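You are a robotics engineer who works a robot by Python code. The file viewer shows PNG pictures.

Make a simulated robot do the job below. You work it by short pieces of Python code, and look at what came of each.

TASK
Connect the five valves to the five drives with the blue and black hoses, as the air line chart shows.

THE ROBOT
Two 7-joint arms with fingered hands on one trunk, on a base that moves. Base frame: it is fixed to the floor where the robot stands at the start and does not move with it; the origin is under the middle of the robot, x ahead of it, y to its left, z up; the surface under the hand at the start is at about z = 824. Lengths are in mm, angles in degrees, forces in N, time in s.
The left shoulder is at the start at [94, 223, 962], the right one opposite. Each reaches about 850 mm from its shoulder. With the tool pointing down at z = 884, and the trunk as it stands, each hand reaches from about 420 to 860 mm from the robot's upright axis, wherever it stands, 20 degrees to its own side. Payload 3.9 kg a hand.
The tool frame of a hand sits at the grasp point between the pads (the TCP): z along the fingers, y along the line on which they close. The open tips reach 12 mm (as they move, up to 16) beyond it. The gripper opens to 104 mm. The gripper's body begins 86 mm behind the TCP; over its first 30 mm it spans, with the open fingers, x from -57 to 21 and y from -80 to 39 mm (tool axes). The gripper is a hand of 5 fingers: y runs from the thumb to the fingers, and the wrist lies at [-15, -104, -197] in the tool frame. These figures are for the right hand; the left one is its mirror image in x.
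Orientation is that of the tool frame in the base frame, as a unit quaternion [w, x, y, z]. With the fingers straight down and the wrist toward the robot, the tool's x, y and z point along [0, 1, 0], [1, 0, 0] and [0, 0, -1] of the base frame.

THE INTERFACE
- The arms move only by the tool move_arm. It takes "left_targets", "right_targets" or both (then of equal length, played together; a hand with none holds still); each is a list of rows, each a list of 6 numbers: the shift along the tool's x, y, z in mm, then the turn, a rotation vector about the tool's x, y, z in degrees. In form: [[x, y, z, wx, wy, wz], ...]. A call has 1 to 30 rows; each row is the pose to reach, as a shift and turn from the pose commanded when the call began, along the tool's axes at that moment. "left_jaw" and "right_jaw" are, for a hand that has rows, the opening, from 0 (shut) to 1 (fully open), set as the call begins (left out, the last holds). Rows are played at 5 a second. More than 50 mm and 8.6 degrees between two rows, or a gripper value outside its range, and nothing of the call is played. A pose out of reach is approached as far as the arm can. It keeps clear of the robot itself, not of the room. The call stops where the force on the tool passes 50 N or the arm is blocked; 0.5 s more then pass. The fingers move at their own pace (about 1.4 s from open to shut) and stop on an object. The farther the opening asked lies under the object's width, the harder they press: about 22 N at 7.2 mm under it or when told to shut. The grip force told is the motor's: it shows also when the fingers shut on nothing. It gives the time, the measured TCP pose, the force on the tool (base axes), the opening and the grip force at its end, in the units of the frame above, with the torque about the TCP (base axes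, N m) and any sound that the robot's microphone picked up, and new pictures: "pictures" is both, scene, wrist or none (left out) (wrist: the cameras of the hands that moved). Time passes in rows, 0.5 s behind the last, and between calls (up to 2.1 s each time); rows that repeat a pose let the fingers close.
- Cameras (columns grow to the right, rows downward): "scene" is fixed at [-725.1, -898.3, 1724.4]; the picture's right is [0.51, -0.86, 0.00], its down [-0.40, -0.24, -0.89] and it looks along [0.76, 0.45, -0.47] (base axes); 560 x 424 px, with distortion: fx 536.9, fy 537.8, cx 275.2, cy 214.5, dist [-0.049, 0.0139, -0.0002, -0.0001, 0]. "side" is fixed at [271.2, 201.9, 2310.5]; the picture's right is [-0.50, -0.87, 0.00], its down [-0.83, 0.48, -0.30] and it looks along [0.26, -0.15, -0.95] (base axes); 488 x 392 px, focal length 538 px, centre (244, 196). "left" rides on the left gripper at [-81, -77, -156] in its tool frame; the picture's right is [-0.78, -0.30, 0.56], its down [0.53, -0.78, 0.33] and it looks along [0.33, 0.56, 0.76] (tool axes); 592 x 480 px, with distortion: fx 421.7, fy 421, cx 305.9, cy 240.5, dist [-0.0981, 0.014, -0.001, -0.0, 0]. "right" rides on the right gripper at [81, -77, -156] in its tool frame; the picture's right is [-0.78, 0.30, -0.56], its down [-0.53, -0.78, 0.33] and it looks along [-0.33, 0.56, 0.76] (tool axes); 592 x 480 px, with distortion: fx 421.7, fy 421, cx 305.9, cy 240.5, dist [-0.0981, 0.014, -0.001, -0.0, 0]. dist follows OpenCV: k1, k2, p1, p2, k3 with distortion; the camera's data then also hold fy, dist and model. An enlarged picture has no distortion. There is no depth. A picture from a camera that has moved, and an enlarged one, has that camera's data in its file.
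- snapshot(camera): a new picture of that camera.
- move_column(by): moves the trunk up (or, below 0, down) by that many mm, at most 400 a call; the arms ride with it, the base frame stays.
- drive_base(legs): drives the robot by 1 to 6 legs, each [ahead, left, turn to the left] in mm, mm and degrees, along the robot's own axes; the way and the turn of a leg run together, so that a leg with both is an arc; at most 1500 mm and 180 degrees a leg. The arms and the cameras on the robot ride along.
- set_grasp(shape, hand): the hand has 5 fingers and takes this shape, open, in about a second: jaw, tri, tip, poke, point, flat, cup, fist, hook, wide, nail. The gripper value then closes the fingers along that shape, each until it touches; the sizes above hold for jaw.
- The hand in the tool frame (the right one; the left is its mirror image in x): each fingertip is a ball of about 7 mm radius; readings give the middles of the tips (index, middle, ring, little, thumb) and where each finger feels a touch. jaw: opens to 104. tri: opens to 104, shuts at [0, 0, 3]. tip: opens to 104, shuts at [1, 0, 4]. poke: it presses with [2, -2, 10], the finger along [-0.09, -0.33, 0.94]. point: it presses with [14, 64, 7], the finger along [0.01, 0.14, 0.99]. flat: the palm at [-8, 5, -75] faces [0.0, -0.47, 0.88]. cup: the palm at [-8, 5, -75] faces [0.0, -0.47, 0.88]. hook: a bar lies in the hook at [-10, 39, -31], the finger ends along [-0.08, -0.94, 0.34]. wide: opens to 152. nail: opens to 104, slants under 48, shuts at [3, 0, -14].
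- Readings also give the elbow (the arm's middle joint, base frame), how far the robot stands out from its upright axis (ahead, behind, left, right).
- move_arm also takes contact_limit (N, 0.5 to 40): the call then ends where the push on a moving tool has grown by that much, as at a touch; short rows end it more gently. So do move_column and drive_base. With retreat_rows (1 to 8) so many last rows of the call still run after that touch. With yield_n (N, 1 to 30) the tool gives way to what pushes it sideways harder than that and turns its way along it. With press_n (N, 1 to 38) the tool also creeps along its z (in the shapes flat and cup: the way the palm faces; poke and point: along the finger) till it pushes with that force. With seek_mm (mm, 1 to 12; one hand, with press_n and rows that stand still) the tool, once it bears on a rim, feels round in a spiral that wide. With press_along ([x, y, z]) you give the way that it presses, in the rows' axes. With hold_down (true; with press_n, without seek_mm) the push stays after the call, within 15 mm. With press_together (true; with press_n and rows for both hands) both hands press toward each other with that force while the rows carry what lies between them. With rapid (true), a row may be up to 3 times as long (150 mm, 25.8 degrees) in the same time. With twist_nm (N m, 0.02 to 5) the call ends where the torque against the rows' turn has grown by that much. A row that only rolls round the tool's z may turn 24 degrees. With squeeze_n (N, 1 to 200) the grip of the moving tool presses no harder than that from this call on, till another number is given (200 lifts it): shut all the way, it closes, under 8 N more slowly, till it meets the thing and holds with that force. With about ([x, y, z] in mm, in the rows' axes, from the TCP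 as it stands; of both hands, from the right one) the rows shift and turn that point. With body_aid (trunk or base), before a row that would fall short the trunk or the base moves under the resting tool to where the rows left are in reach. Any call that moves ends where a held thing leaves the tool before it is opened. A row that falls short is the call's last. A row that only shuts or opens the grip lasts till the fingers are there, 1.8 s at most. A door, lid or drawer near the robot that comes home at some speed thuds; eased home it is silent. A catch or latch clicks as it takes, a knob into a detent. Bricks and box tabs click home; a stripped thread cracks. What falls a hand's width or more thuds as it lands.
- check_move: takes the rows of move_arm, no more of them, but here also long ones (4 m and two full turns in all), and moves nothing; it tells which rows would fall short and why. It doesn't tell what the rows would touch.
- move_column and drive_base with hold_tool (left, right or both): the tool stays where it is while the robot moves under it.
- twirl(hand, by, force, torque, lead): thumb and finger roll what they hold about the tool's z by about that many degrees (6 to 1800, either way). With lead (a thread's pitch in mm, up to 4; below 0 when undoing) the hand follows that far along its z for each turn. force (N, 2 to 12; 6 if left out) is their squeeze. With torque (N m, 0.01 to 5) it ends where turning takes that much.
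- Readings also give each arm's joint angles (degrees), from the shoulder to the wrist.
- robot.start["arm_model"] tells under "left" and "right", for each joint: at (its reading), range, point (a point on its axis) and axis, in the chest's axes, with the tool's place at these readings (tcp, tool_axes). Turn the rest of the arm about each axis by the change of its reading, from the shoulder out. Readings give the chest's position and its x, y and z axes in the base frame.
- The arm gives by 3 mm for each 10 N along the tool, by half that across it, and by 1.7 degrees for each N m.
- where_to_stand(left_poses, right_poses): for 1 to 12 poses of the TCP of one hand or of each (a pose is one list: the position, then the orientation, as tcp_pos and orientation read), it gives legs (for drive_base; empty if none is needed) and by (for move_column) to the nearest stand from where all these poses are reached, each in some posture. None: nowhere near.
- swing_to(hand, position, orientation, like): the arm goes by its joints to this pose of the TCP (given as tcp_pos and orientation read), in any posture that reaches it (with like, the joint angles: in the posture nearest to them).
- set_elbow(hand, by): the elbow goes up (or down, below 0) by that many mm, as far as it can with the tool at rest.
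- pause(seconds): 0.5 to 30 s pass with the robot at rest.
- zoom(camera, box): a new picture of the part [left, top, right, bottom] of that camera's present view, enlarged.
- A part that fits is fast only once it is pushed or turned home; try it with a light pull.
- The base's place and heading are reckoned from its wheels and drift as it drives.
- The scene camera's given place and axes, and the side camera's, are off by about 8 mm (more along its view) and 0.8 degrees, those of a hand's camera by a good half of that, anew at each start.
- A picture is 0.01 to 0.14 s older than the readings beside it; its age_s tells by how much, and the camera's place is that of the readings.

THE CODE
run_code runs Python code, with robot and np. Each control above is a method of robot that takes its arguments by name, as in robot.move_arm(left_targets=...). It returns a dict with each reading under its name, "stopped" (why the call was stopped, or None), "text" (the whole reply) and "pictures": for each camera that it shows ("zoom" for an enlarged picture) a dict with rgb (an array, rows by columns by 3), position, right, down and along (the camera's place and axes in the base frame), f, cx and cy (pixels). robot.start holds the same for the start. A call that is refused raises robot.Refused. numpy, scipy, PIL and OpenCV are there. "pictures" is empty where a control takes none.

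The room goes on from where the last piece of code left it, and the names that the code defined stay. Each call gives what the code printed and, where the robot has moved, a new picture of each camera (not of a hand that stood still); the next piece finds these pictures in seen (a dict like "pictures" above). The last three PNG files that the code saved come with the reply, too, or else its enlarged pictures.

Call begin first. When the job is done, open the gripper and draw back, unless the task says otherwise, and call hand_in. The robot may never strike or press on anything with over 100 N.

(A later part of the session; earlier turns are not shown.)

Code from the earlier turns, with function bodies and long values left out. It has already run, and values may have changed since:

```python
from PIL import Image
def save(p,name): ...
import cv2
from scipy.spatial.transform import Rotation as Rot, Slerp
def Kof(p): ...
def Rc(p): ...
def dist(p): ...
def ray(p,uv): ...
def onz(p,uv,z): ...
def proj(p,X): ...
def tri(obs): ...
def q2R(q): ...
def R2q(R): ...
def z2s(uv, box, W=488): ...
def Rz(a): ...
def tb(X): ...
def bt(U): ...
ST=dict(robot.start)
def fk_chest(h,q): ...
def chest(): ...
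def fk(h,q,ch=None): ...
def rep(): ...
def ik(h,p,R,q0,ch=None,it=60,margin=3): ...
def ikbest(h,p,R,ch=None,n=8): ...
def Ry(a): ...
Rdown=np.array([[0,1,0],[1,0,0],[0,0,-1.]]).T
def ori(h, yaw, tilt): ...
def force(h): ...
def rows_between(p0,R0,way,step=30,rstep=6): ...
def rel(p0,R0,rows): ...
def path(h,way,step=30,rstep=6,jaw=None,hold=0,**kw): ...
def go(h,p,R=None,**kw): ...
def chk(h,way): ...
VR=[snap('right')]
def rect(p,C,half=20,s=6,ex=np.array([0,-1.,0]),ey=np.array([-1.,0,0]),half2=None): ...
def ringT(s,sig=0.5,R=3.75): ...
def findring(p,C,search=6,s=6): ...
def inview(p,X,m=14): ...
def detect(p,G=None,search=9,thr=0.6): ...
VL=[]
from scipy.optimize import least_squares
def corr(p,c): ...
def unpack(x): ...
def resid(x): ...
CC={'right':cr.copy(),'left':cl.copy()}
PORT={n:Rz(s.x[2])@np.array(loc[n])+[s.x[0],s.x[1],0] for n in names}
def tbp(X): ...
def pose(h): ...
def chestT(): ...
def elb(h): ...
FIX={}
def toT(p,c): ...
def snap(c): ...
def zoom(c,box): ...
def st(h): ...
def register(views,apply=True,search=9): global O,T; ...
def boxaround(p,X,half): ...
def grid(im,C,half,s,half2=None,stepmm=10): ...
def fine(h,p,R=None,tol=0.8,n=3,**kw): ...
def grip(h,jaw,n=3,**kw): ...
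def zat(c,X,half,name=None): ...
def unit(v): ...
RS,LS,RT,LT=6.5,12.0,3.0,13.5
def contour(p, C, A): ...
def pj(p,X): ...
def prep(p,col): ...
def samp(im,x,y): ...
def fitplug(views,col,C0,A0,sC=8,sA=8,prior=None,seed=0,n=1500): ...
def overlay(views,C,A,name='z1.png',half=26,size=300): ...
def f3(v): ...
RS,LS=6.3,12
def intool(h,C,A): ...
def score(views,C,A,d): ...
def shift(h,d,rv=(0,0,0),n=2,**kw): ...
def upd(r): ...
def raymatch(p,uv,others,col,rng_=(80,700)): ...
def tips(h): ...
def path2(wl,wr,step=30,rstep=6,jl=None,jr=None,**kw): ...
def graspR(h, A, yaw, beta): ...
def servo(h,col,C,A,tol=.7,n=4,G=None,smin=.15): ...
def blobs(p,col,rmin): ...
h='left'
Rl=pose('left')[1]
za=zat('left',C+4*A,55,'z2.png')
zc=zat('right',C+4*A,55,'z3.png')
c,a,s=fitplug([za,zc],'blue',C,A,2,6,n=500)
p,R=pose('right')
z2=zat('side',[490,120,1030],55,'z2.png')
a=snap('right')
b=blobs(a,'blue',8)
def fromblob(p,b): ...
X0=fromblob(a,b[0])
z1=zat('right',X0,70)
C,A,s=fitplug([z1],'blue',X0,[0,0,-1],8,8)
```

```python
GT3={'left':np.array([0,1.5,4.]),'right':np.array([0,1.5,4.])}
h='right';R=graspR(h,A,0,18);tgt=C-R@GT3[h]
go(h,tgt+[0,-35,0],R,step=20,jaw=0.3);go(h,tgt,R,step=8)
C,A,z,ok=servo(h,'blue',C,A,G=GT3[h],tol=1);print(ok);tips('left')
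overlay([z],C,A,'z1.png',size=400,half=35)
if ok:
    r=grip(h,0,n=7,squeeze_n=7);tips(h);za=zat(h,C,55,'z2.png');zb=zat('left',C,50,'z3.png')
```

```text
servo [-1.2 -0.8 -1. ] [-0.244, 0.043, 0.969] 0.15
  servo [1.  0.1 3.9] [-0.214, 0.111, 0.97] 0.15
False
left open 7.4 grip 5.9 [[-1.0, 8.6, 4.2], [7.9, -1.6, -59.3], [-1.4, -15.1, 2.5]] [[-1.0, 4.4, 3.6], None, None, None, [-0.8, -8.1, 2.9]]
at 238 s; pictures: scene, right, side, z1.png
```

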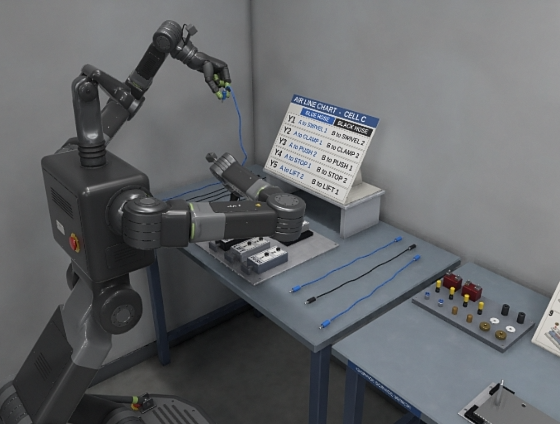

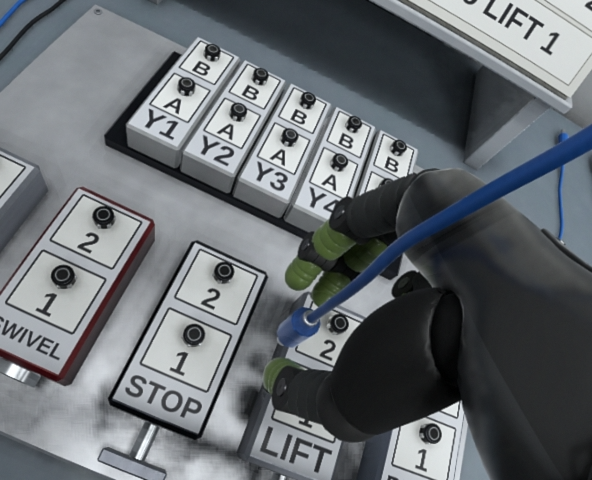

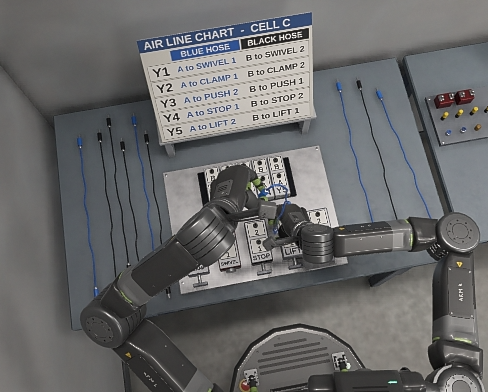

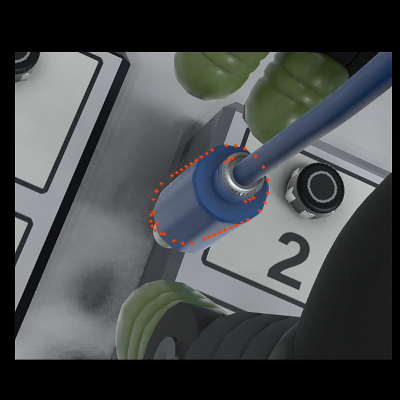

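```python
RF,LF=3.5,5.5
def contour(p,C,A):
    w=unit(p['position']-C); ca=(w*A).sum(1,keepdims=True); e1=unit(w-ca*A); e2=np.cross(A,e1); sa=np.sqrt(1-ca**2); aa=np.abs(ca)
    ax=unit(A-ca*w); sg=np.sign(ca); one=np.ones_like(ca)
    P=[];N=[];K=[];W=[]
    def add(x,n,k,wt): P.append(x);N.append(n);K.append(k);W.append(wt[:,0])
    def arc(t,r,phs,side,k,wt,flip=1):
        for ph in np.radians(phs):
            add(C+t*A+r*(np.sin(ph)*e2+np.cos(ph)*side*e1),unit(np.sin(ph)*e2*np.maximum(aa,.05)-np.cos(ph)*side*sg*ax),k,wt*one)
    for s in(1,-1):
        for t in np.linspace(-11,11,9): add(C+t*A+s*RS*e2,s*e2,0,2.7*sa)
        for t in np.linspace(14,24.5,5): add(C+t*A+s*RT*e2,s*e2,2,2.2*sa*(((t-LS)*sa>RS*.88*aa)|(ca>0)))
        for t in (-13,-14.5,-16): add(C+t*A+s*RF*e2,s*e2,3,1.2*sa*(((-t-LS)*sa>RS*.85*aa)|(ca<0)))
    for end in(1,-1):
        arc(end*LS,RS,[-75,-60,-45,45,60,75],-sg*end,1,1.7*(.5+.5*aa))
        arc(end*LS,RS,[-25,0,25],-sg*end,4,1.2*(.5+.5*aa))
        arc(end*LS,RS,[-60,-40,-20,0,20,40,60],sg*end,5,1.2*(sg*end>0)*aa)
    arc(LS+LT-.7,RT-.2,[-50,-25,0,25,50],-sg,2,1.1*((LT*sa>(RS-RT+.5)*aa)|(ca>0)))
    arc(-LS-LF+.3,RF,[-80,-60,60,80],sg,3,1.*(ca<0))
    arc(-LS-LF+.5,RF,[-60,-40,-20,0,20,40,60],-sg,3,.8*(ca<0))
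    arc(-LS,RF,[-60,-30,0,30,60],-sg,5,1.*(ca<0)*aa)
    return np.stack(P,1),np.stack(N,1),np.array(K),np.stack(W,1)
def prep(p,col):
    if p.get('prepped')==col:return
    im=cv2.GaussianBlur(p['rgb'].astype(np.float32),(0,0),.7);r,g,b=im[...,0],im[...,1],im[...,2]
    if col=='blue': L=np.clip(((b-r)/(b+r+20)-.11)/.13,0,1)
    else: L=np.clip((85-im.max(2))/40,0,1)
    G=((g-b)/(g+b+10)>.12).astype(np.float32)
    p['L']=L;p['G']=G;p['I']=np.sqrt(im);p['prepped']=col
    if p.get('mask') is not None: p['G']=np.maximum(G,p['mask'])
def score1(p,C,A,d):
    P,N,K,W=contour(p,C,A)
    px=np.linalg.norm(C[0]-p['position'])/p['f']; dd=max(d,1.2*px)
    xi,yi=pj(p,P-dd*N);xo,yo=pj(p,P+dd*N)
    Li,Lo=samp(p['L'],xi,yi),samp(p['L'],xo,yo)
    g=np.linalg.norm(samp(p['I'],xi,yi)-samp(p['I'],xo,yo),axis=2); g1=g/(g+1.5);g2=g/(g+.8)
    s=np.where((K<=1)|(K==4),(Li-Lo)*.4+.25*Li+g1*(.45+.65*Li)-.5,np.where(K==2,g1*(1-.8*Li)-.25,np.where(K==3,g1-.3,g2*(.3+.7*np.maximum(Li,Lo))-.3)))
    occ=samp(p['G'],xi,yi)
    if p.get('mask') is not None: occ=np.maximum(occ,samp(p['mask'],xo,yo))
    return (s*(1-occ)*W).sum(1)/80
def fitplug(views,col,C0,A0,sC=8,sA=8,prior=None,seed=0,n=600,soff=.7):
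    for p in views: prep(p,col)
    rg=np.random.default_rng(seed);A0=unit(A0);b1=unit(np.cross(A0,[.3,.5,.8] if abs(A0@unit([.3,.5,.8]))<.9 else [1,0,0]));b2=np.cross(A0,b1)
    def par(X): return np.array(C0)+X[:,:3],unit(A0+np.radians(X[:,3:4])*b1+np.radians(X[:,4:5])*b2)
    nv=len(views)-1;s0=np.r_[np.ones(3)*sC,sA,sA,[soff]*(2*nv)].astype(float);D=len(s0)
    def off(X,k): return 0 if k==0 else X[:,3+2*k:4+2*k]*views[k]['right']+X[:,4+2*k:5+2*k]*views[k]['down']
    X=rg.normal(size=(n*8,D))*s0;wp=np.r_[[.003]*5,[.006]*(2*nv)]
    for d in [2.5,2.5,2,1.5,1.2,1,.8,.6,.5,.4,.35,.3,.3,.25,.25]+[.25]*3*nv:
        C,A=par(X);ss=[score1(p,C+off(X,k),A,d) for k,p in enumerate(views)];s=sum(ss)-((X/s0)**2*wp).sum(1)
        if prior: s=s-prior(C,A)
        o=np.argsort(-s)[:60];E=X[o];bs=[round(float(x[o[0]]),2) for x in ss]
        cov=np.cov(E.T)*.7+np.diag(np.r_[.05,.05,.05,.15,.15,[.05]*(2*nv)])**2
        X=np.vstack([E,E[rg.integers(0,30,n)]+rg.multivariate_normal(np.zeros(D),cov,n)])
    Xb=E[:10].mean(0)[None];C,A=par(Xb)
    for k,p in enumerate(views):p['off']=np.zeros(3)+np.ravel(off(Xb,k));p['sc']=bs[k]
    return C[0],A[0],float(max(bs))
def overlay(views,C,A,name='z1.png',half=26,size=300):
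    ims=[]
    for p in views:
        Cc=C+p.get('off',0)
        P,N,K,W=contour(p,Cc[None],A[None]);x,y=pj(p,P);cx,cy=pj(p,Cc+3*A)
        hp=half*p['f']/np.linalg.norm(C-p['position']);k=size/2/hp
        M=np.array([[k,0,size/2-k*cx],[0,k,size/2-k*cy]]);im=cv2.warpAffine(p['rgb'],M,(size,size),flags=cv2.INTER_CUBIC)
        im=(255*(im/255.)**.7).astype(np.uint8)
        for a,b,v in zip(x[0],y[0],W[0]):
            if v>0: cv2.circle(im,(int(round((k*(a-cx)+size/2)*8)),int(round((k*(b-cy)+size/2)*8))),9,(255,60,0),-1,cv2.LINE_AA,3)
        ims.append(im)
    im=np.hstack(ims)
    if name: Image.fromarray(im).save(name)
    return im
ims=[]
c1,a1,s=fitplug([z],'blue',C,A,2.5,5);print(intool('right',c1,a1)[0],f3(intool('right',c1,a1)[1]),s);ims.append(overlay([z],c1,a1,None,22,330))
pl,Rl=za['tool']
for vs in([zc],[za],[za,zc]):
    c,a,s=fitplug(vs,'blue',pl+Rl@[-1,-2,2],Rl@[.38,0,.92],2.5,5);print(Rl.T@(c-pl),f3(Rl.T@a),s,[v['off'] for v in vs])
ims.append(overlay(vs,c,a,None,22,330));Image.fromarray(np.hstack(ims)).save('z1.png')
```

```text
[ 1.7 -1.4  1.9] [-0.251, 0.061, 0.966] 0.4
[ 0.6 -2.1  1.7] [0.341, -0.037, 0.939] 0.5 [array([0., 0., 0.])]
[0.  2.2 4.4] [0.368, 0.26, 0.893] 0.35 [array([0., 0., 0.])]
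[-1.9 -3.   1.9] [0.343, -0.033, 0.939] 0.48 [array([0., 0., 0.]), array([0.4, 0.6, 0.8])]
at 238 s; pictures: z1.png
```

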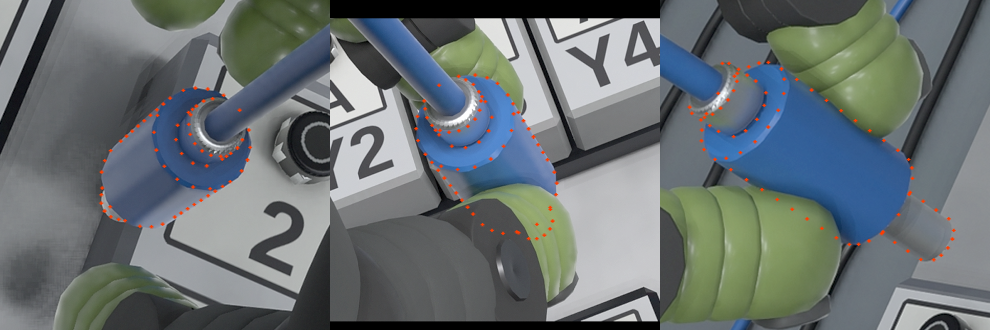

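```python
h='right';r=grip(h,0,n=7,squeeze_n=7);tips(h)
ims=[]
for i in range(3):
    p,R=pose(h);za=zat(h,p+R@[0,0,3],55);ims.append(za['rgb'][::2,::2]);tips(h)
    if i<2:upd(robot.pause(seconds=3))
Image.fromarray(np.hstack(ims)).save('z1.png');tips('left')
zb=zat('left',p,50,'z2.png')
```

```text
right open 3.8 grip 4.2 [[7.5, 7.6, 4.4], [-7.9, 7.9, 3.9], [-0.2, -11.6, 2.4]] [[4.9, 4.3, 4.0], [-5.5, 4.0, 6.0], None, None, [-0.1, -5.5, 2.8]]
right open 3.8 grip 4.2 [[7.5, 7.6, 4.4], [-7.9, 7.9, 3.9], [-0.2, -11.6, 2.4]] [[4.9, 4.3, 4.0], [-5.5, 4.0, 6.0], None, None, [-0.1, -5.5, 2.8]]
right open 4.8 grip 5.0 [[8.3, 6.6, 4.6], [-7.9, 7.9, 3.9], [-1.7, -11.3, 2.3]] [[5.2, 4.8, 3.1], [-4.9, 4.4, 5.3], None, None, [0.3, -6.3, 3.9]]
right open 4.0 grip 4.7 [[8.9, 8.5, 3.9], [-8.5, 7.4, 3.8], [0.7, -12.2, 3.1]] [[5.6, 4.1, 2.7], [-4.8, 4.0, 4.8], None, None, [0.6, -6.1, 2.7]]
left open 7.5 grip 6.6 [[-1.0, 8.6, 4.2], [7.9, -1.6, -59.3], [-1.0, -13.7, 2.6]] [[-1.2, 4.0, 4.1], None, None, None, [-0.8, -8.1, 2.6]]
at 252 s; pictures: scene, right, side, z1.png, z2.png
```

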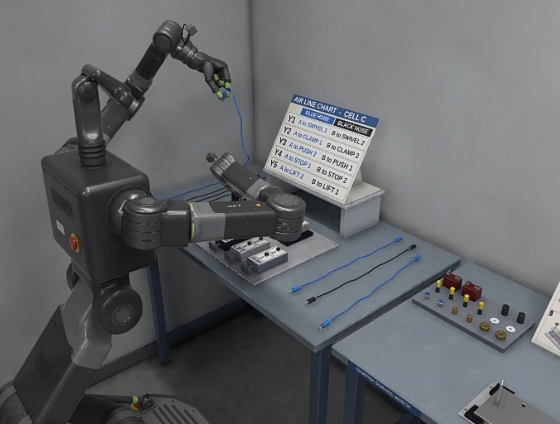

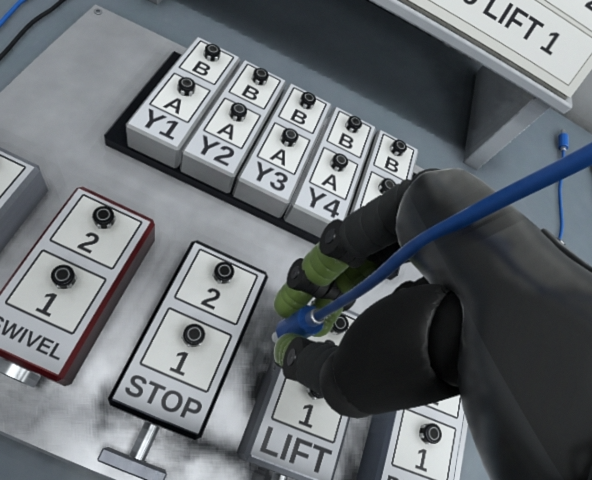

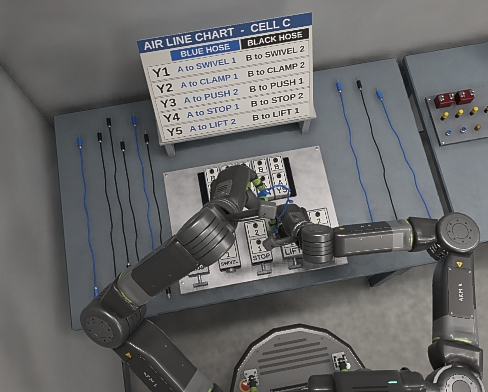

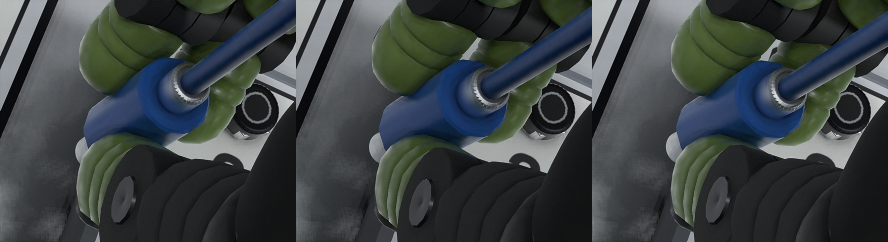

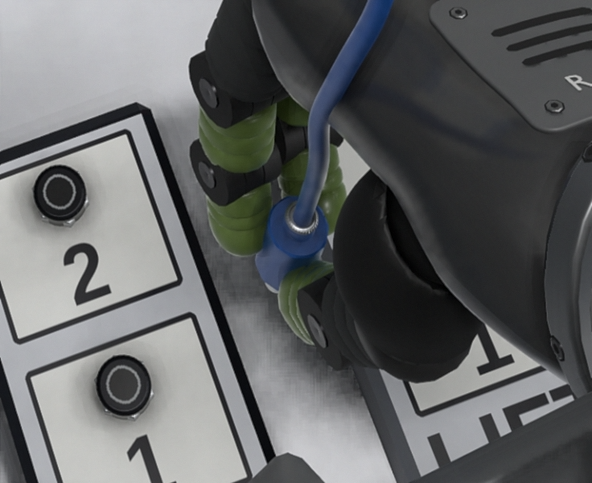

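```python
r=grip(h,0,n=5,squeeze_n=14);tips(h)
for i in range(2):
    upd(robot.pause(seconds=2));tips(h)
p,R=pose(h);za=zat(h,p+R@[0,0,3],55,'z1.png');tips(h)
c,a,s=fitplug([za],'blue',p+R@[0,0,3],R@[-.1,0,1],2.5,5);print(intool(h,c,a)[0],f3(intool(h,c,a)[1]),s);overlay([za],c,a,'z2.png',24,400);
```

```text
right open 4.4 grip 9.9 [[8.9, 8.5, 3.9], [-8.5, 7.4, 3.8], [0.2, -10.7, 1.6]] [[5.1, 4.7, 4.2], [-4.7, 3.7, 6.4], None, None, [-0.4, -5.6, 3.3]]
right open 4.1 grip 10.0 [[7.8, 8.1, 4.1], [-8.5, 7.4, 3.8], [0.2, -10.7, 1.6]] [[5.6, 3.6, 2.5], [-6.5, 3.9, 5.2], None, None, [0.0, -4.7, 3.1]]
right open 4.1 grip 9.7 [[8.3, 7.4, 3.4], [-8.5, 7.4, 3.8], [0.2, -10.7, 1.6]] [[4.9, 3.5, 3.0], [-5.7, 3.4, 5.5], None, None, [0.0, -6.2, 3.0]]
right open 4.1 grip 9.7 [[8.3, 7.4, 3.4], [-8.5, 7.4, 3.8], [0.2, -10.7, 1.6]] [[4.9, 3.5, 3.0], [-5.7, 3.4, 5.5], None, None, [0.0, -6.2, 3.0]]
[-0.4  1.6  4.5] [-0.109, -0.097, 0.989] 0.36
at 261 s; pictures: scene, side, z1.png, z2.png
```

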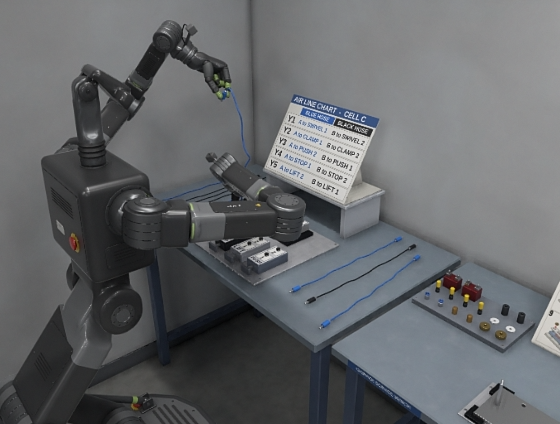

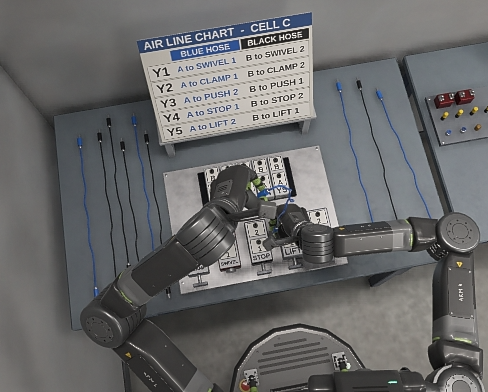

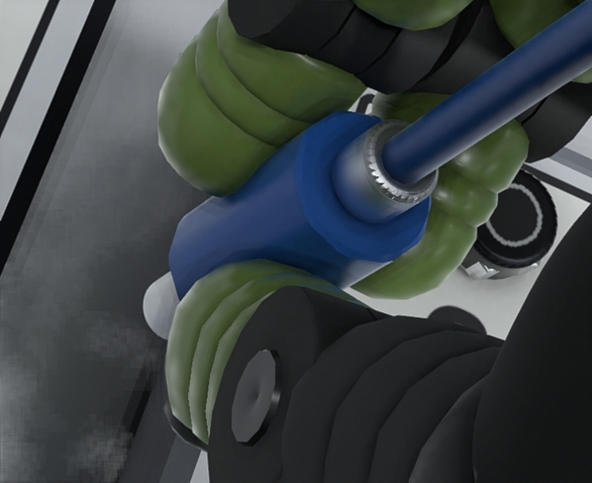

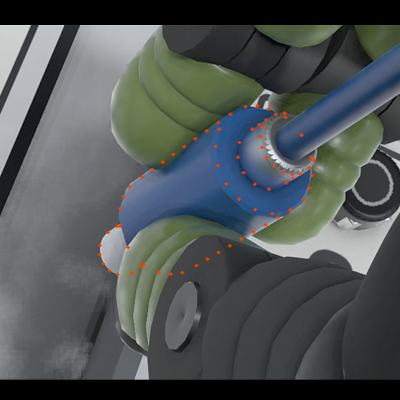

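```python
INH={'right':(np.array([0,.6,3.]),unit([-.109,-.097,.989]))}
def holdR(at,yaw):
    at=unit(at);y=unit(np.array([0,1.,0])-at[1]*at);Bt=np.stack([np.cross(y,at),y,at],1)
    return Rz(yaw)@Rdown@Bt.T
def hoverpose(h,port,gap,yaw):
    ct,at=INH[h];R=holdR(at,yaw);tipt=ct+at*(LS+LT)
    return PORT[port]+[0,0,gap]-R@tipt,R
def pinchprior(h,G=(0,.4,3.5),sig=.6):
    p,R=pose(h);g=p+R@np.array(G)
    def f(C,A):
        e=C-g;e=e-(e*A).sum(1,keepdims=True)*A
        return .01*(e*e).sum(1)/sig**2
    return f
def measure(h,col,others=(),name='z1.png',sA=4,extra=None):
    p,R=pose(h);ct,at=INH[h];C=p+R@ct;A=R@at
    vs=[zat(h,C+4*A,55)]+[zat(c,C+4*A,55 if c in('left','right') else 44) for c in others]
    c,a,s=fitplug(vs,col,C,A,2,sA,prior=pinchprior(h))
    ct,at=intool(h,c,a);print('  in hand',ct,f3(at),'tip',ct+at*(LS+LT),[v['sc'] for v in vs])
    if s>.15: INH[h]=(ct,at)
    if name: overlay(vs,c,a,name,26,330)
    return c,a,s,vs
grip('right',0,n=1,squeeze_n=9)
p,R=hoverpose('right','Y5A',40,0)
path2([(np.array([590,170,1290.]),ori('left',0,35))],[(p,R)],step=15,rstep=4)
st('right');tips('right');tips('left')
c,a,s,vs=measure('right','blue',['left','scene']);print(c,f3(a))
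register([snap('right')],False)
```

```text
right [670.1 104.9 946.9] F [-0.3 -0.3 -0.5] open 4.2 grip 6.0 q [85.4, 17.9, -87.3, 78.4, 46.6, -65.3, 71.1] elb [ 378.1 -185.9 1137.3]
right open 4.2 grip 6.0 [[8.7, 7.3, 3.5], [-8.5, 7.4, 3.8], [0.0, -12.2, 3.3]] [[4.3, 4.0, 3.7], [-5.9, 3.3, 4.5], None, None, [0.1, -6.3, 3.1]]
left open 6.9 grip 5.4 [[-1.0, 8.6, 4.2], [7.9, -1.6, -59.3], [-0.2, -13.1, 3.4]] [[-0.7, 3.7, 3.8], None, None, None, [0.2, -7.4, 3.3]]
  in hand [-0.7  0.   1. ] [-0.108, -0.037, 0.994] tip [-3.4 -0.9 26.3] [0.37, 0.06, -0.44]
[670.2 104.3 945.8] [0.058, 0.006, -0.998]
register 7 [-1.19, 0.28, -0.01] rms 0.11
at 274 s; pictures: scene, right, left, side, z1.png
```

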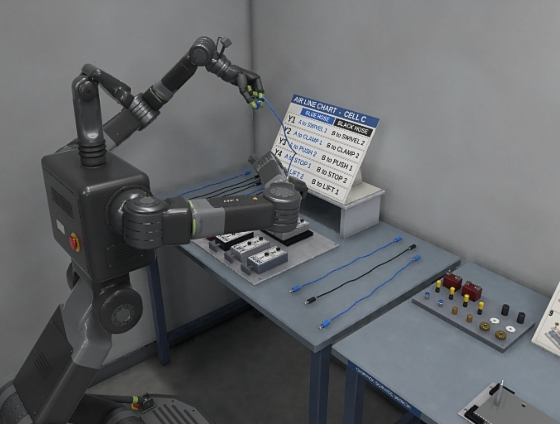

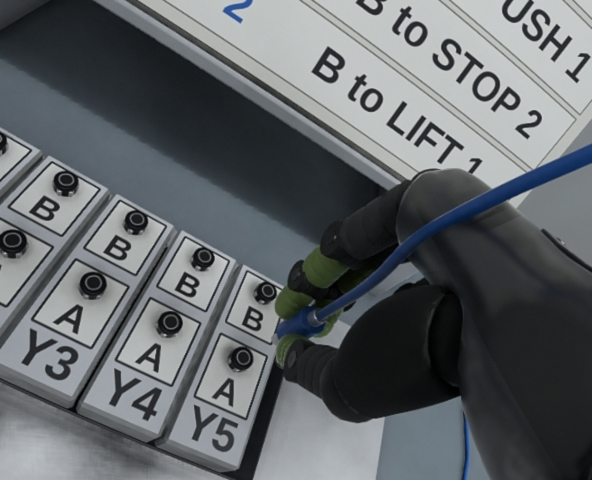

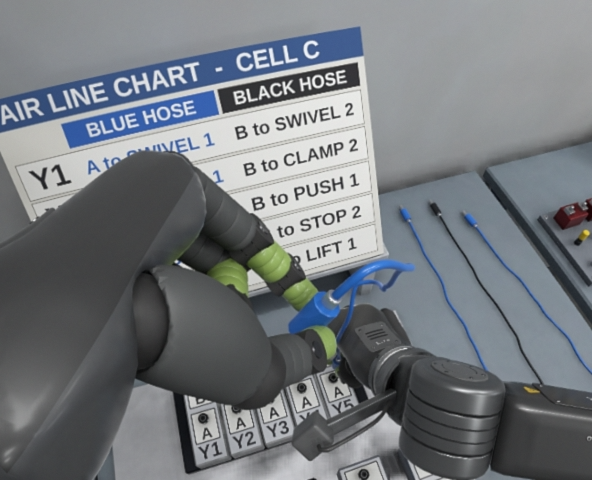

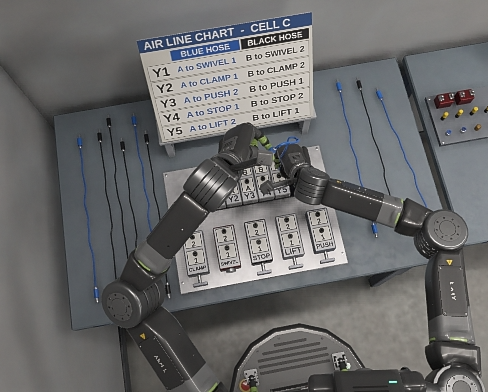

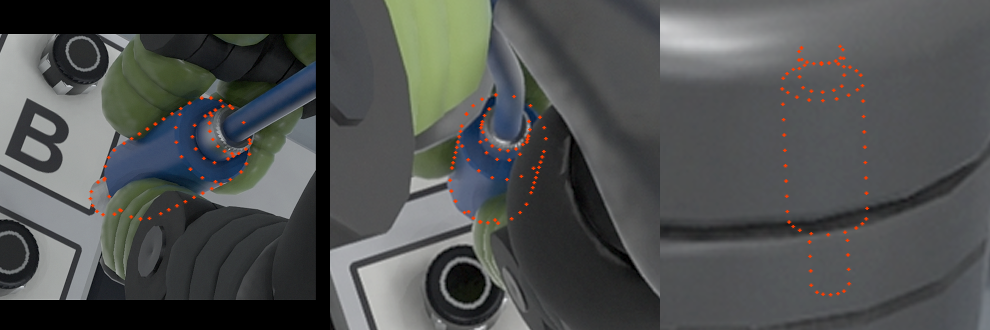

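```python
def porterr(h,port,view=None):
    # where the port appears minus where the map has it, from rings near it
    v=view or snap(h);d=detect(v,PORT,4,.7)
    d={n:x for n,x in d.items() if n!=port and np.linalg.norm(x[0]-PORT[n])<3.5}
    if not d: return np.zeros(3),0
    w=np.array([1/(40+np.linalg.norm(PORT[n]-PORT[port]))**2 for n in d]);e=np.array([d[n][0]-PORT[n] for n in d])
    return (w@e)/w.sum(),len(d)
def tipnow(h):
    p,R=pose(h);ct,at=INH[h];return p+R@(ct+at*(LS+LT)),R@at
def align(h,port,gap,yaw,n=3,tol=.35):
    for i in range(n):
        e,k=porterr(h,port);t,a=tipnow(h);d=PORT[port]+e+[0,0,gap]-t
        ang=np.degrees(np.arccos(-a[2]))
        print('  align',np.round(d,2).tolist(),'ang',round(ang,1),'rings',k,np.round(e,1).tolist())
        if np.hypot(*d[:2])<tol and abs(d[2])<1.5 and ang<1.5: return True
        if i==n-1: break
        p,R=hoverpose(h,port,gap,yaw)
        if ang<1.5: p,R=pose(h)[0]+d-e,pose(h)[1]
        go(h,p+e,R,step=10,hold=1)
    return False
h='right'
p,R=hoverpose(h,'Y5A',8,0);pl,Rl=pose('left')
path2([(pl+[0,0,-40],Rl)],[(p,R)],step=10,rstep=3)
c,a,s,vs=measure(h,'blue',name=None)
align(h,'Y5A',6,0,n=4)
c,a,s,vs=measure(h,'blue',['left']);tips(h);tips('left')
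save(vs[0],'z2.png')
```

```text
in hand [-1.9 -1.1  3.2] [-0.105, -0.032, 0.994] tip [-4.6 -1.9 28.6] [0.41]
  align [-1.02, -1.1, -0.96] ang 0.3 rings 5 [-1.2, -0.4, 0.0]
  align [1.9, 1.3, 1.44] ang 0.3 rings 5 [1.7, 0.7, 0.0]
  align [-0.99, -1.33, -1.46] ang 0.4 rings 5 [-0.4, -1.1, 0.0]
  align [-0.47, 1.79, -0.86] ang 0.3 rings 5 [1.1, -0.1, 0.0]
  in hand [-1.3 -0.4  5. ] [-0.088, -0.041, 0.995] tip [-3.5 -1.4 30.4] [0.41, -0.12]
right open 4.7 grip 6.4 [[8.7, 7.3, 3.5], [-8.5, 7.4, 3.8], [-0.1, -11.1, 3.1]] [[4.9, 3.4, 2.9], [-5.3, 3.2, 3.6], None, None, [-0.2, -6.2, 2.9]]
left open 6.9 grip 6.2 [[-2.2, 9.0, 5.1], [7.9, -1.6, -59.3], [-1.2, -13.5, 3.4]] [[-1.9, 3.9, 4.1], None, None, None, [-0.7, -7.9, 2.9]]
at 286 s; pictures: scene, right, left, side, z1.png, z2.png
```

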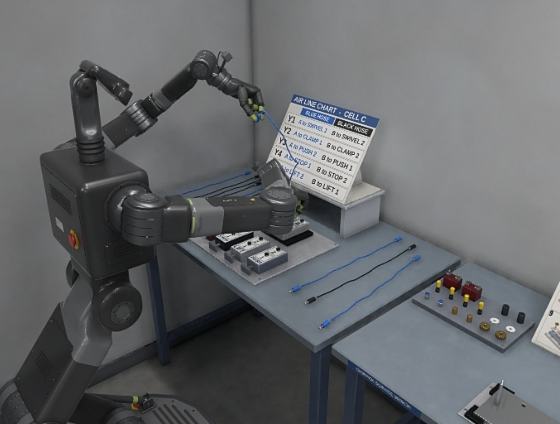

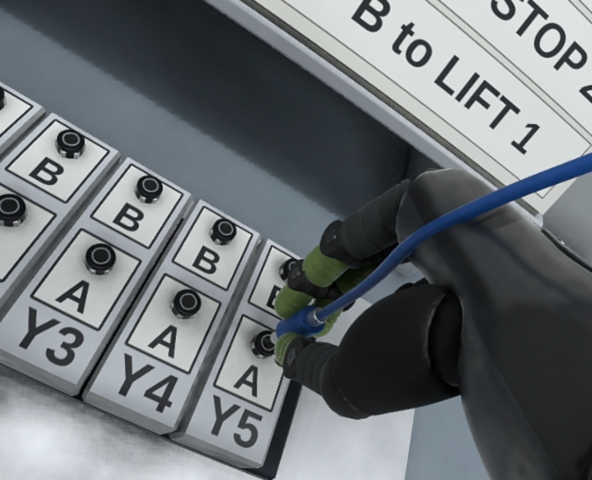

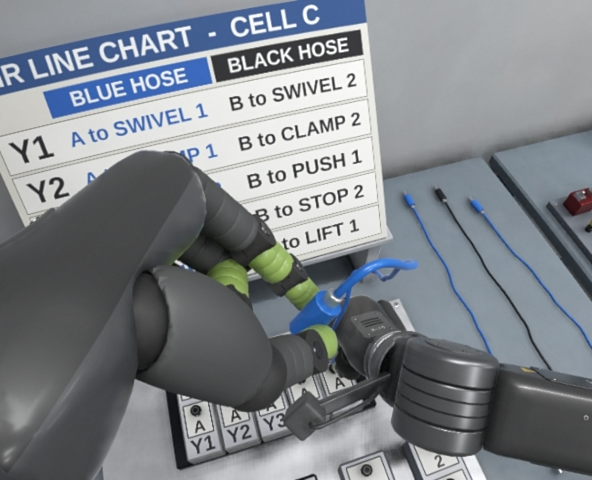

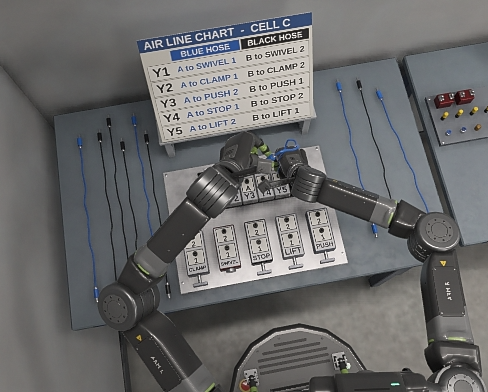

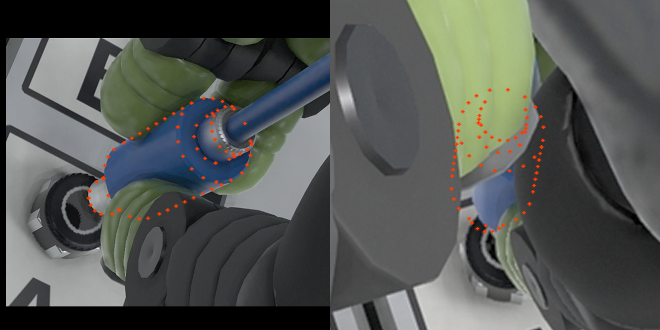

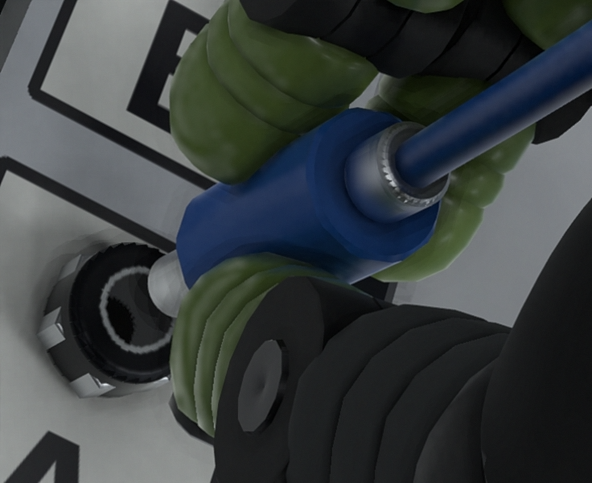

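```python
MOUNT={}
for hh,VV in(('right',VR),('left',VL)):
    ts=[];Rs=[]
    for v in VV:
        q=corr(v,CC[hh]);p,R=v['tool'];ts.append(R.T@(q['position']-p));Rs.append(R.T@Rc(q))
    Rm=Rot.from_matrix(Rs).mean().as_matrix()
    nom=np.array([81 if hh=='right' else -81,-77,-156.])+Rm@CC[hh][:3]
    print(hh,np.mean(ts,0),np.std(ts,0),nom);MOUNT[hh]=((np.mean(ts,0)+nom)/2,Rm)
def toT(p,c):
    q=dict(p); q['rgb']=np.asarray(p['rgb']).astype(np.uint8); q['cam']=c
    if c in FIX: q['position'],R=FIX[c]
    else:
        pt,Rt=pose(c);q['tool']=(pt,Rt);q['position']=pt+Rt@MOUNT[c][0];R=Rt@MOUNT[c][1]
    q['right'],q['down'],q['along']=R.T; return q
for i in range(2):
    upd(robot.pause(seconds=.5));c,a,s,vs=measure(h,'blue',name=None);e,k=porterr(h,'Y5A');t,_=tipnow(h);print(np.round(PORT['Y5A']+e-t,2).tolist(),e,k,pose(h)[0])
Image.new('RGB',(8,8)).save('n.png')
```

```text
right [  82.1  -76.2 -157.8] [0.7 0.8 0.8] [  82.2  -75.4 -156.8]
left [ -80.7  -77.4 -150.9] [0.5 0.6 0.5] [ -80.1  -76.7 -150.9]
  in hand [-0.4  0.1  2.4] [-0.089, -0.04, 0.995] tip [-2.7 -1.  27.8] [0.41]
[0.51, 0.41, -7.8] [2.8 0.7 0. ] 5 [674.4 105.7 914.7]
  in hand [-0.5  0.1  2.6] [-0.089, -0.04, 0.995] tip [-2.8 -0.9 27.9] [0.43]
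[0.47, 0.45, -7.61] [2.9 0.7 0. ] 5 [674.4 105.7 914.7]
at 295 s; pictures: scene, side, n.png
```

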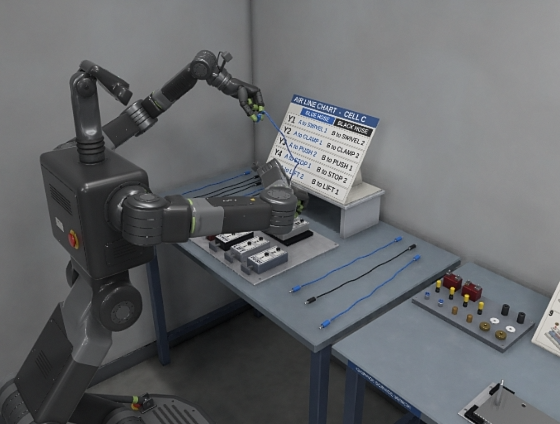

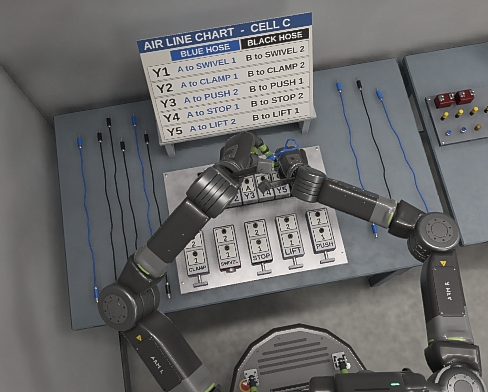

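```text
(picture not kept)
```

```python
def porterr(h,port,view=None):
    v=view or snap(h);d=detect(v,PORT,5,.7)
    d={n:x for n,x in d.items() if n!=port and np.linalg.norm(x[0]-PORT[n])<4.5}
    if not d: return np.zeros(3),0
    X=np.array([PORT[n] for n in d]);uv=np.array([d[n][1] for n in d])
    w=np.array([1/(.15+np.linalg.norm(PORT[n]-PORT[port])/600) for n in d])[:,None]
    s=least_squares(lambda e:np.r_[((proj(v,X+e)-uv)*w).ravel(),e/1.0],np.zeros(3),loss='soft_l1')
    return s.x,len(d)
def wshift(h,d,n=2,**kw): return shift(h,pose(h)[1].T@np.array(d,float),n=n,**kw)
def align(h,port,gap,yaw,n=4,tol=.35):
    t,a=tipnow(h);ang=np.degrees(np.arccos(-a[2]))
    if ang>1.5:
        p,R=hoverpose(h,port,gap+1,yaw);go(h,p,R,step=10,rstep=3,hold=1)
    for i in range(n):
        e,k=porterr(h,port);t,a=tipnow(h);d=PORT[port]+e+[0,0,gap]-t
        print('  align',np.round(d,2).tolist(),'ang',round(np.degrees(np.arccos(-a[2])),1),'rings',k,np.round(e,1).tolist())
        if np.hypot(*d[:2])<tol and abs(d[2])<1.5: return True,gap-d[2]
        if i<n-1: wshift(h,d)
    return False,gap-d[2]
ok,gap=align(h,'Y5A',4,0)
def descend(h,dz,step,**kw):
    p0,R0=pose(h);n=int(np.ceil(abs(dz)/step));d=R0.T@np.array([0,0,-dz])
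    r=upd(robot.move_arm(**{h+'_targets':[[float(x) for x in np.r_[d*(i+1)/n,0,0,0]] for i in range(n)]},**kw))
    print('  moved',pose(h)[0]-p0,'F',force(h),(r['stopped'] or '')[:40],[l for l in r['text'].split('\n') if 'sound' in l or 'heard' in l or 'click' in l])
    return r
r=descend(h,gap+6,1,contact_limit=3,squeeze_n=14);tips(h)
zat(h,PORT['Y5A']+[0,0,12],55,'z1.png');
```

```text
align [-0.06, 0.42, -2.62] ang 1.1 rings 5 [2.3, 0.7, 1.0]
  align [-0.16, 0.19, 0.27] ang 1.1 rings 5 [1.0, 0.3, 0.4]
  moved [ 0.6 -1.2 -9.9] F [ 1.2 -1.5  1.2] stopped in row 10 (right hand): the forc []
right open 3.4 grip 14.1 [[9.4, 7.4, 4.2], [-8.5, 7.4, 3.8], [0.2, -9.7, 1.9]] [[6.8, 4.5, 3.5], [-5.9, 4.4, 7.6], None, None, [-0.3, -4.7, 3.4]]
at 304 s; pictures: scene, right, side, z1.png
```

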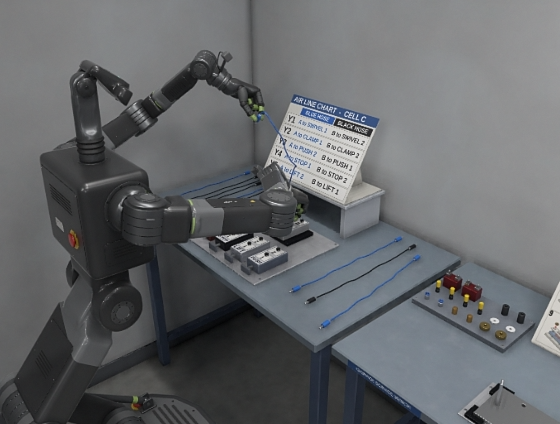

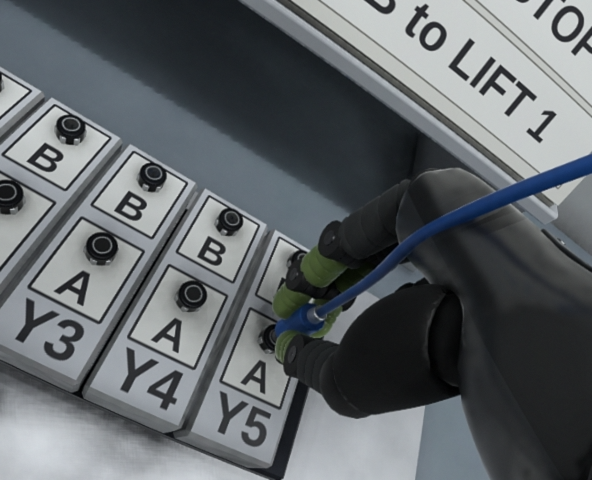

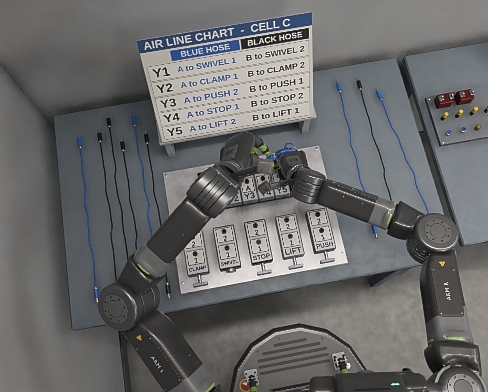

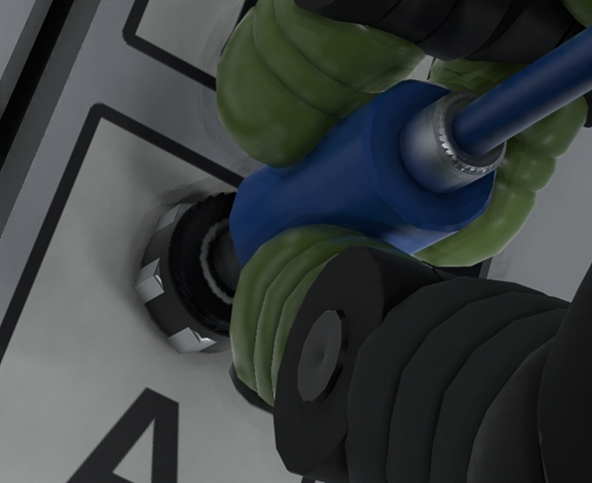

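```python
z0=pose(h)[0][2]
for i in range(7):
    r=descend(h,2,1,contact_limit=12);print('   total',round(z0-pose(h)[0][2],1),ST[h+'_grip_force'],ST[h+'_opening'],[k for k in r if k not in ST or 'sound' in k])
    if force(h)[2]>14:break
print(r['text'][-700:])
tips(h);zat(h,PORT['Y5A']+[0,0,12],55,'z1.png');
```

```text
moved [-0.9  0.4  0.7] F [-0.  -1.1  3.5]  []
   total -0.7 14.0 4.1 []
  moved [ 0.1  0.8 -3.3] F [-0.3 -1.9  3. ]  []
   total 2.6 14.3 4.2 []
  moved [-0.1  0.1 -0.4] F [-0.1 -1.4  5.3]  []
   total 3.0 14.2 4.2 []
  moved [ 1.5  0.3 -0.5] F [-0.1 -1.4  7.3]  []
   total 3.5 14.2 4.4 []
  moved [-0.8  1.  -0.8] F [-0.4 -1.3  8.1]  []
   total 4.3 14.2 4.5 []
  moved [ 0.2 -0.6 -1.4] F [-0.7 -1.1 11.5]  []
   total 5.7 13.3 4.9 []
  moved [ 1.  -0.8 -1. ] F [-2.3 -2.3 11.7]  []
   total 6.7 14.3 4.3 []
ue: [-0.04, 0.05, -0.01]
right_opening: 4.3
right_grip_force: 14.3
right_shape: tri
right_fingertips: [[8.3, 6.2, 2.7], [-8.9, 6.0, 2.7], [-25.2, -4.0, -66.2], [-37.2, -5.3, -70.0], [-0.4, -10.5, 1.5]]
right_touch: [[4.3, 2.7, 3.6], [-6.5, 3.7, 6.6], -, -, [-0.8, -6.3, 2.7]]
right_joint angles: [79.7, 14.6, -88.0, 70.1, 46.1, -60.6, 68.1]
right_elbow: [297.3, -282.0, 1115.4]
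right joints allow a turn about the tool's z of: [70.0, -80.0]
trunk travel left (down, up): [-299.0, 93.0]
robot x, y, heading: [75.5, 95.1, -19.6]
stands out: [680.0, 368.0, 455.0, 354.0]
chest position: [58.6, 104.2, 1186.2]
chest axes: [[0.9422, -0.3335, -0.0327], [0.3337, 0.9427, -0.0002], [0.0309, -0.0107, 0.9995]]
right open 4.3 grip 14.3 [[8.3, 6.2, 2.7], [-8.9, 6.0, 2.7], [-0.4, -10.5, 1.5]] [[4.3, 2.7, 3.6], [-6.5, 3.7, 6.6], None, None, [-0.8, -6.3, 2.7]]
at 316 s; pictures: scene, right, side, z1.png
```

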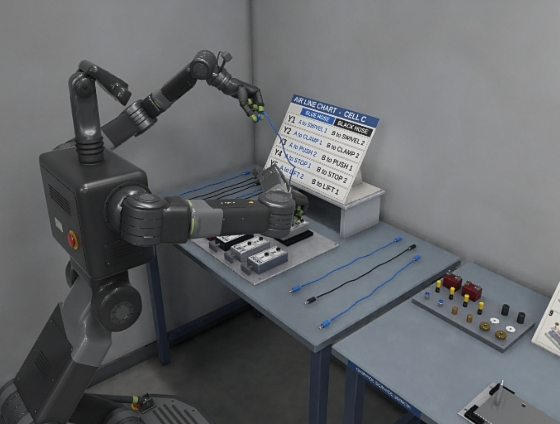

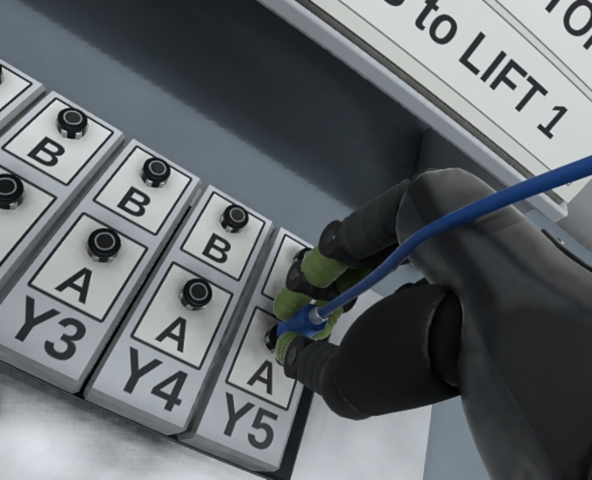

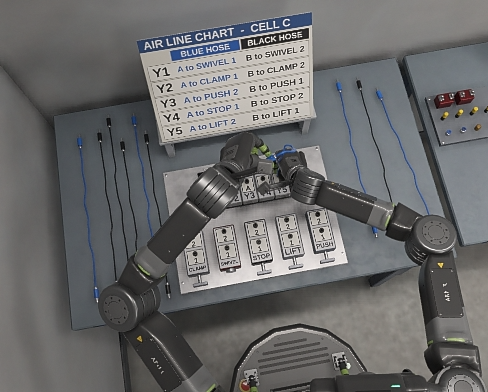

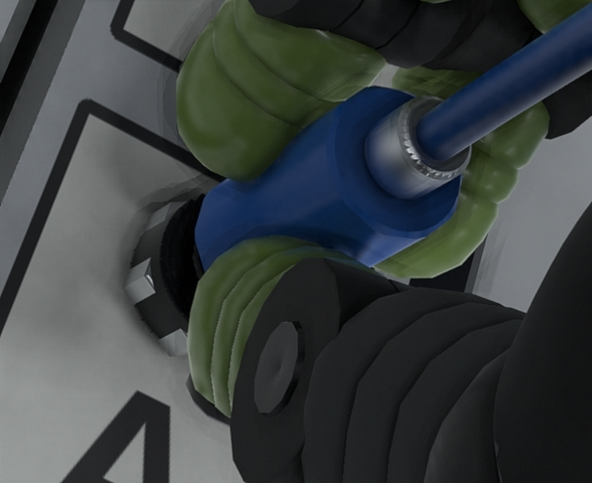

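```python
def seat(h,port,col,name='z1.png',cam=None):
    cam=cam or h
    e,k=porterr(cam,port) if cam in('left','right') else (np.zeros(3),0)
    P_=PORT[port]+e;z=zat(cam,P_+[0,0,12],55 if cam in('left','right') else 42)
    def pr(C,A):
        t=(C[:,2]-P_[2])/-A[:,2];q=C+A*t[:,None]-P_
        return .02*(q[:,:2]**2).sum(1)/.3**2+.01*(A[:,:2]**2).sum(1)/np.radians(2.5)**2
    c,a,s=fitplug([z],col,P_+[0,0,14],[0,0,-1],3,3,prior=pr)
    g=c[2]-LS-P_[2];print('  seat',port,'gap',round(g,2),'tilt',f3(a),'score',s,'rings',k)
    if name:overlay([z],c,a,name,26,330)
    return g
seat(h,'Y5A','blue',None)
for i in range(3):
    r=descend(h,2,1,contact_limit=12);print('   total',round(z0-pose(h)[0][2],1),ST[h+'_grip_force'],ST[h+'_opening'],r['text'][:0])
    if force(h)[2]>17:break
seat(h,'Y5A','blue');tips(h);print(list(r.keys()))
```

```text
seat Y5A gap 4.58 tilt [-0.03, 0.001, -1.0] score 0.39 rings 5
  moved [-0.5  1.   0.8] F [-3.8 -2.3 13.5]  []
   total 5.9 13.6 4.3 
  moved [-1.7 -0.6 -4.8] F [-4.8 -2.8 12.7]  ['heard: snap']
   total 10.7 13.3 4.8 
  moved [-0.2  0.   0. ] F [-2.1 -1.7 14.1]  []
   total 10.7 13.8 5.0 
  seat Y5A gap 0.66 tilt [-0.02, -0.007, -1.0] score 0.38 rings 5
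right open 5.0 grip 13.8 [[8.3, 6.2, 2.7], [-8.9, 6.0, 2.7], [-0.3, -11.7, 2.2]] [[6.1, 2.6, 4.3], [-5.5, 3.4, 7.6], None, None, [0.6, -5.8, 3.0]]
['stopped', 'text', 'time', 'left_tcp_pos', 'left_orientation', 'left_force', 'left_ft_torque', 'left_opening', 'left_grip_force', 'left_shape', 'left_fingertips', 'left_touch', 'left_joint angles', 'left_elbow', 'right_tcp_pos', 'right_orientation', 'right_force', 'right_ft_torque', 'right_opening', 'right_grip_force', 'right_shape', 'right_fingertips', 'right_touch', 'right_joint angles', 'right_elbow', "right joints allow a turn about the tool's z of", 'trunk travel left (down, up)', 'robot x, y, heading', 'stands out', 'chest position', 'chest axes', 'pictures']
at 325 s; pictures: scene, right, side, z1.png
```

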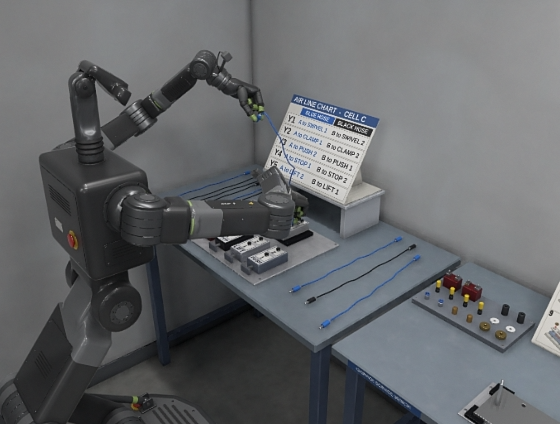

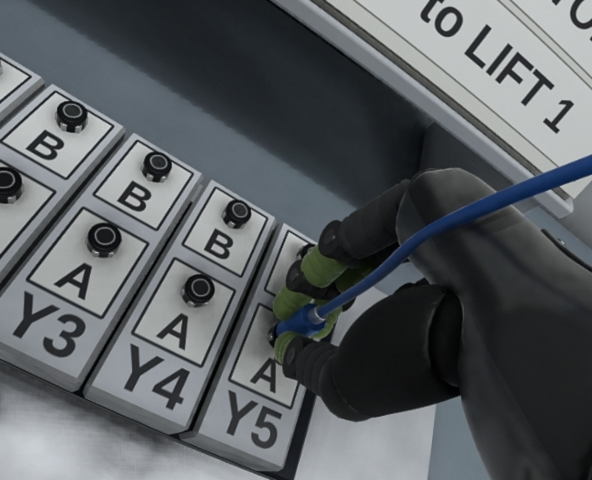

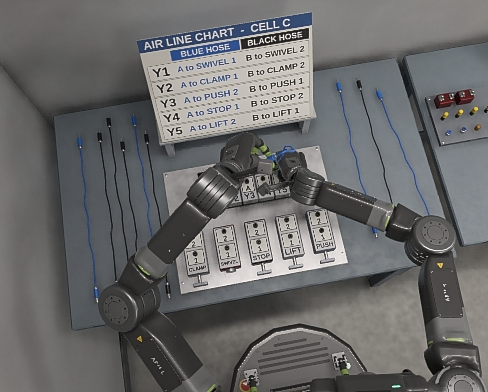

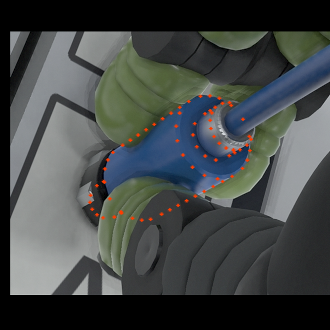

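```python
for i in range(8):
    r=descend(h,-2,1)
    if force(h)[2]<-3.5:break
seat(h,'Y5A','blue',None)
descend(h,1.5,1)
grip(h,.2,n=3);tips(h)
p,R=pose(h)
path(h,[(p+[0,-25,10],R),(p+[-10,-60,60],R)],step=8,contact_limit=8)
st(h);tips('left');seat(h,'Y5A','blue');
```

```text
moved [2.1 0.7 0.8] F [-2.7 -1.5 11.9]  []
  moved [-0.1 -0.1  0.1] F [-3.2 -0.4  8.7]  []
  moved [-0.1 -0.   0.1] F [-2.3 -1.   5.4]  []
  moved [-0.3 -0.   0.2] F [-1.6 -0.6  3.2]  []
  moved [-1.  -0.8 -0.4] F [-1.3 -0.9  1.5]  []
  moved [-0.6 -0.2  0.9] F [-1.  -0.2  0. ]  []
  moved [0.1 0.4 2.6] F [-1.2 -0.3 -4.7]  []
  seat Y5A gap 1.62 tilt [-0.017, 0.006, -1.0] score 0.4 rings 5
  moved [ 1.   0.7 -0.5] F [-1.1  0.5 -2.4]  []
right open 21.6 grip 0.1 [[8.7, 17.4, 4.3], [-8.9, 18.2, 3.6], [1.0, -18.9, 3.9]] None
right [661.4  46.7 955.3] F [ 0.7 -0.5  0.3] open 21.6 grip 0.0 q [84.1, 25.8, -84.7, 81.8, 51.3, -65.8, 64.4] elb [ 358.9 -227.2 1143.2]
left open 7.9 grip 6.6 [[-0.9, 8.6, 3.8], [7.9, -1.6, -59.3], [-0.8, -12.7, 2.9]] [[-1.2, 5.4, 4.2], None, None, None, [-1.0, -7.4, 3.1]]
  seat Y5A gap 1.09 tilt [-0.024, -0.004, -1.0] score 0.57 rings 3
at 345 s; pictures: scene, right, side, z1.png
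```

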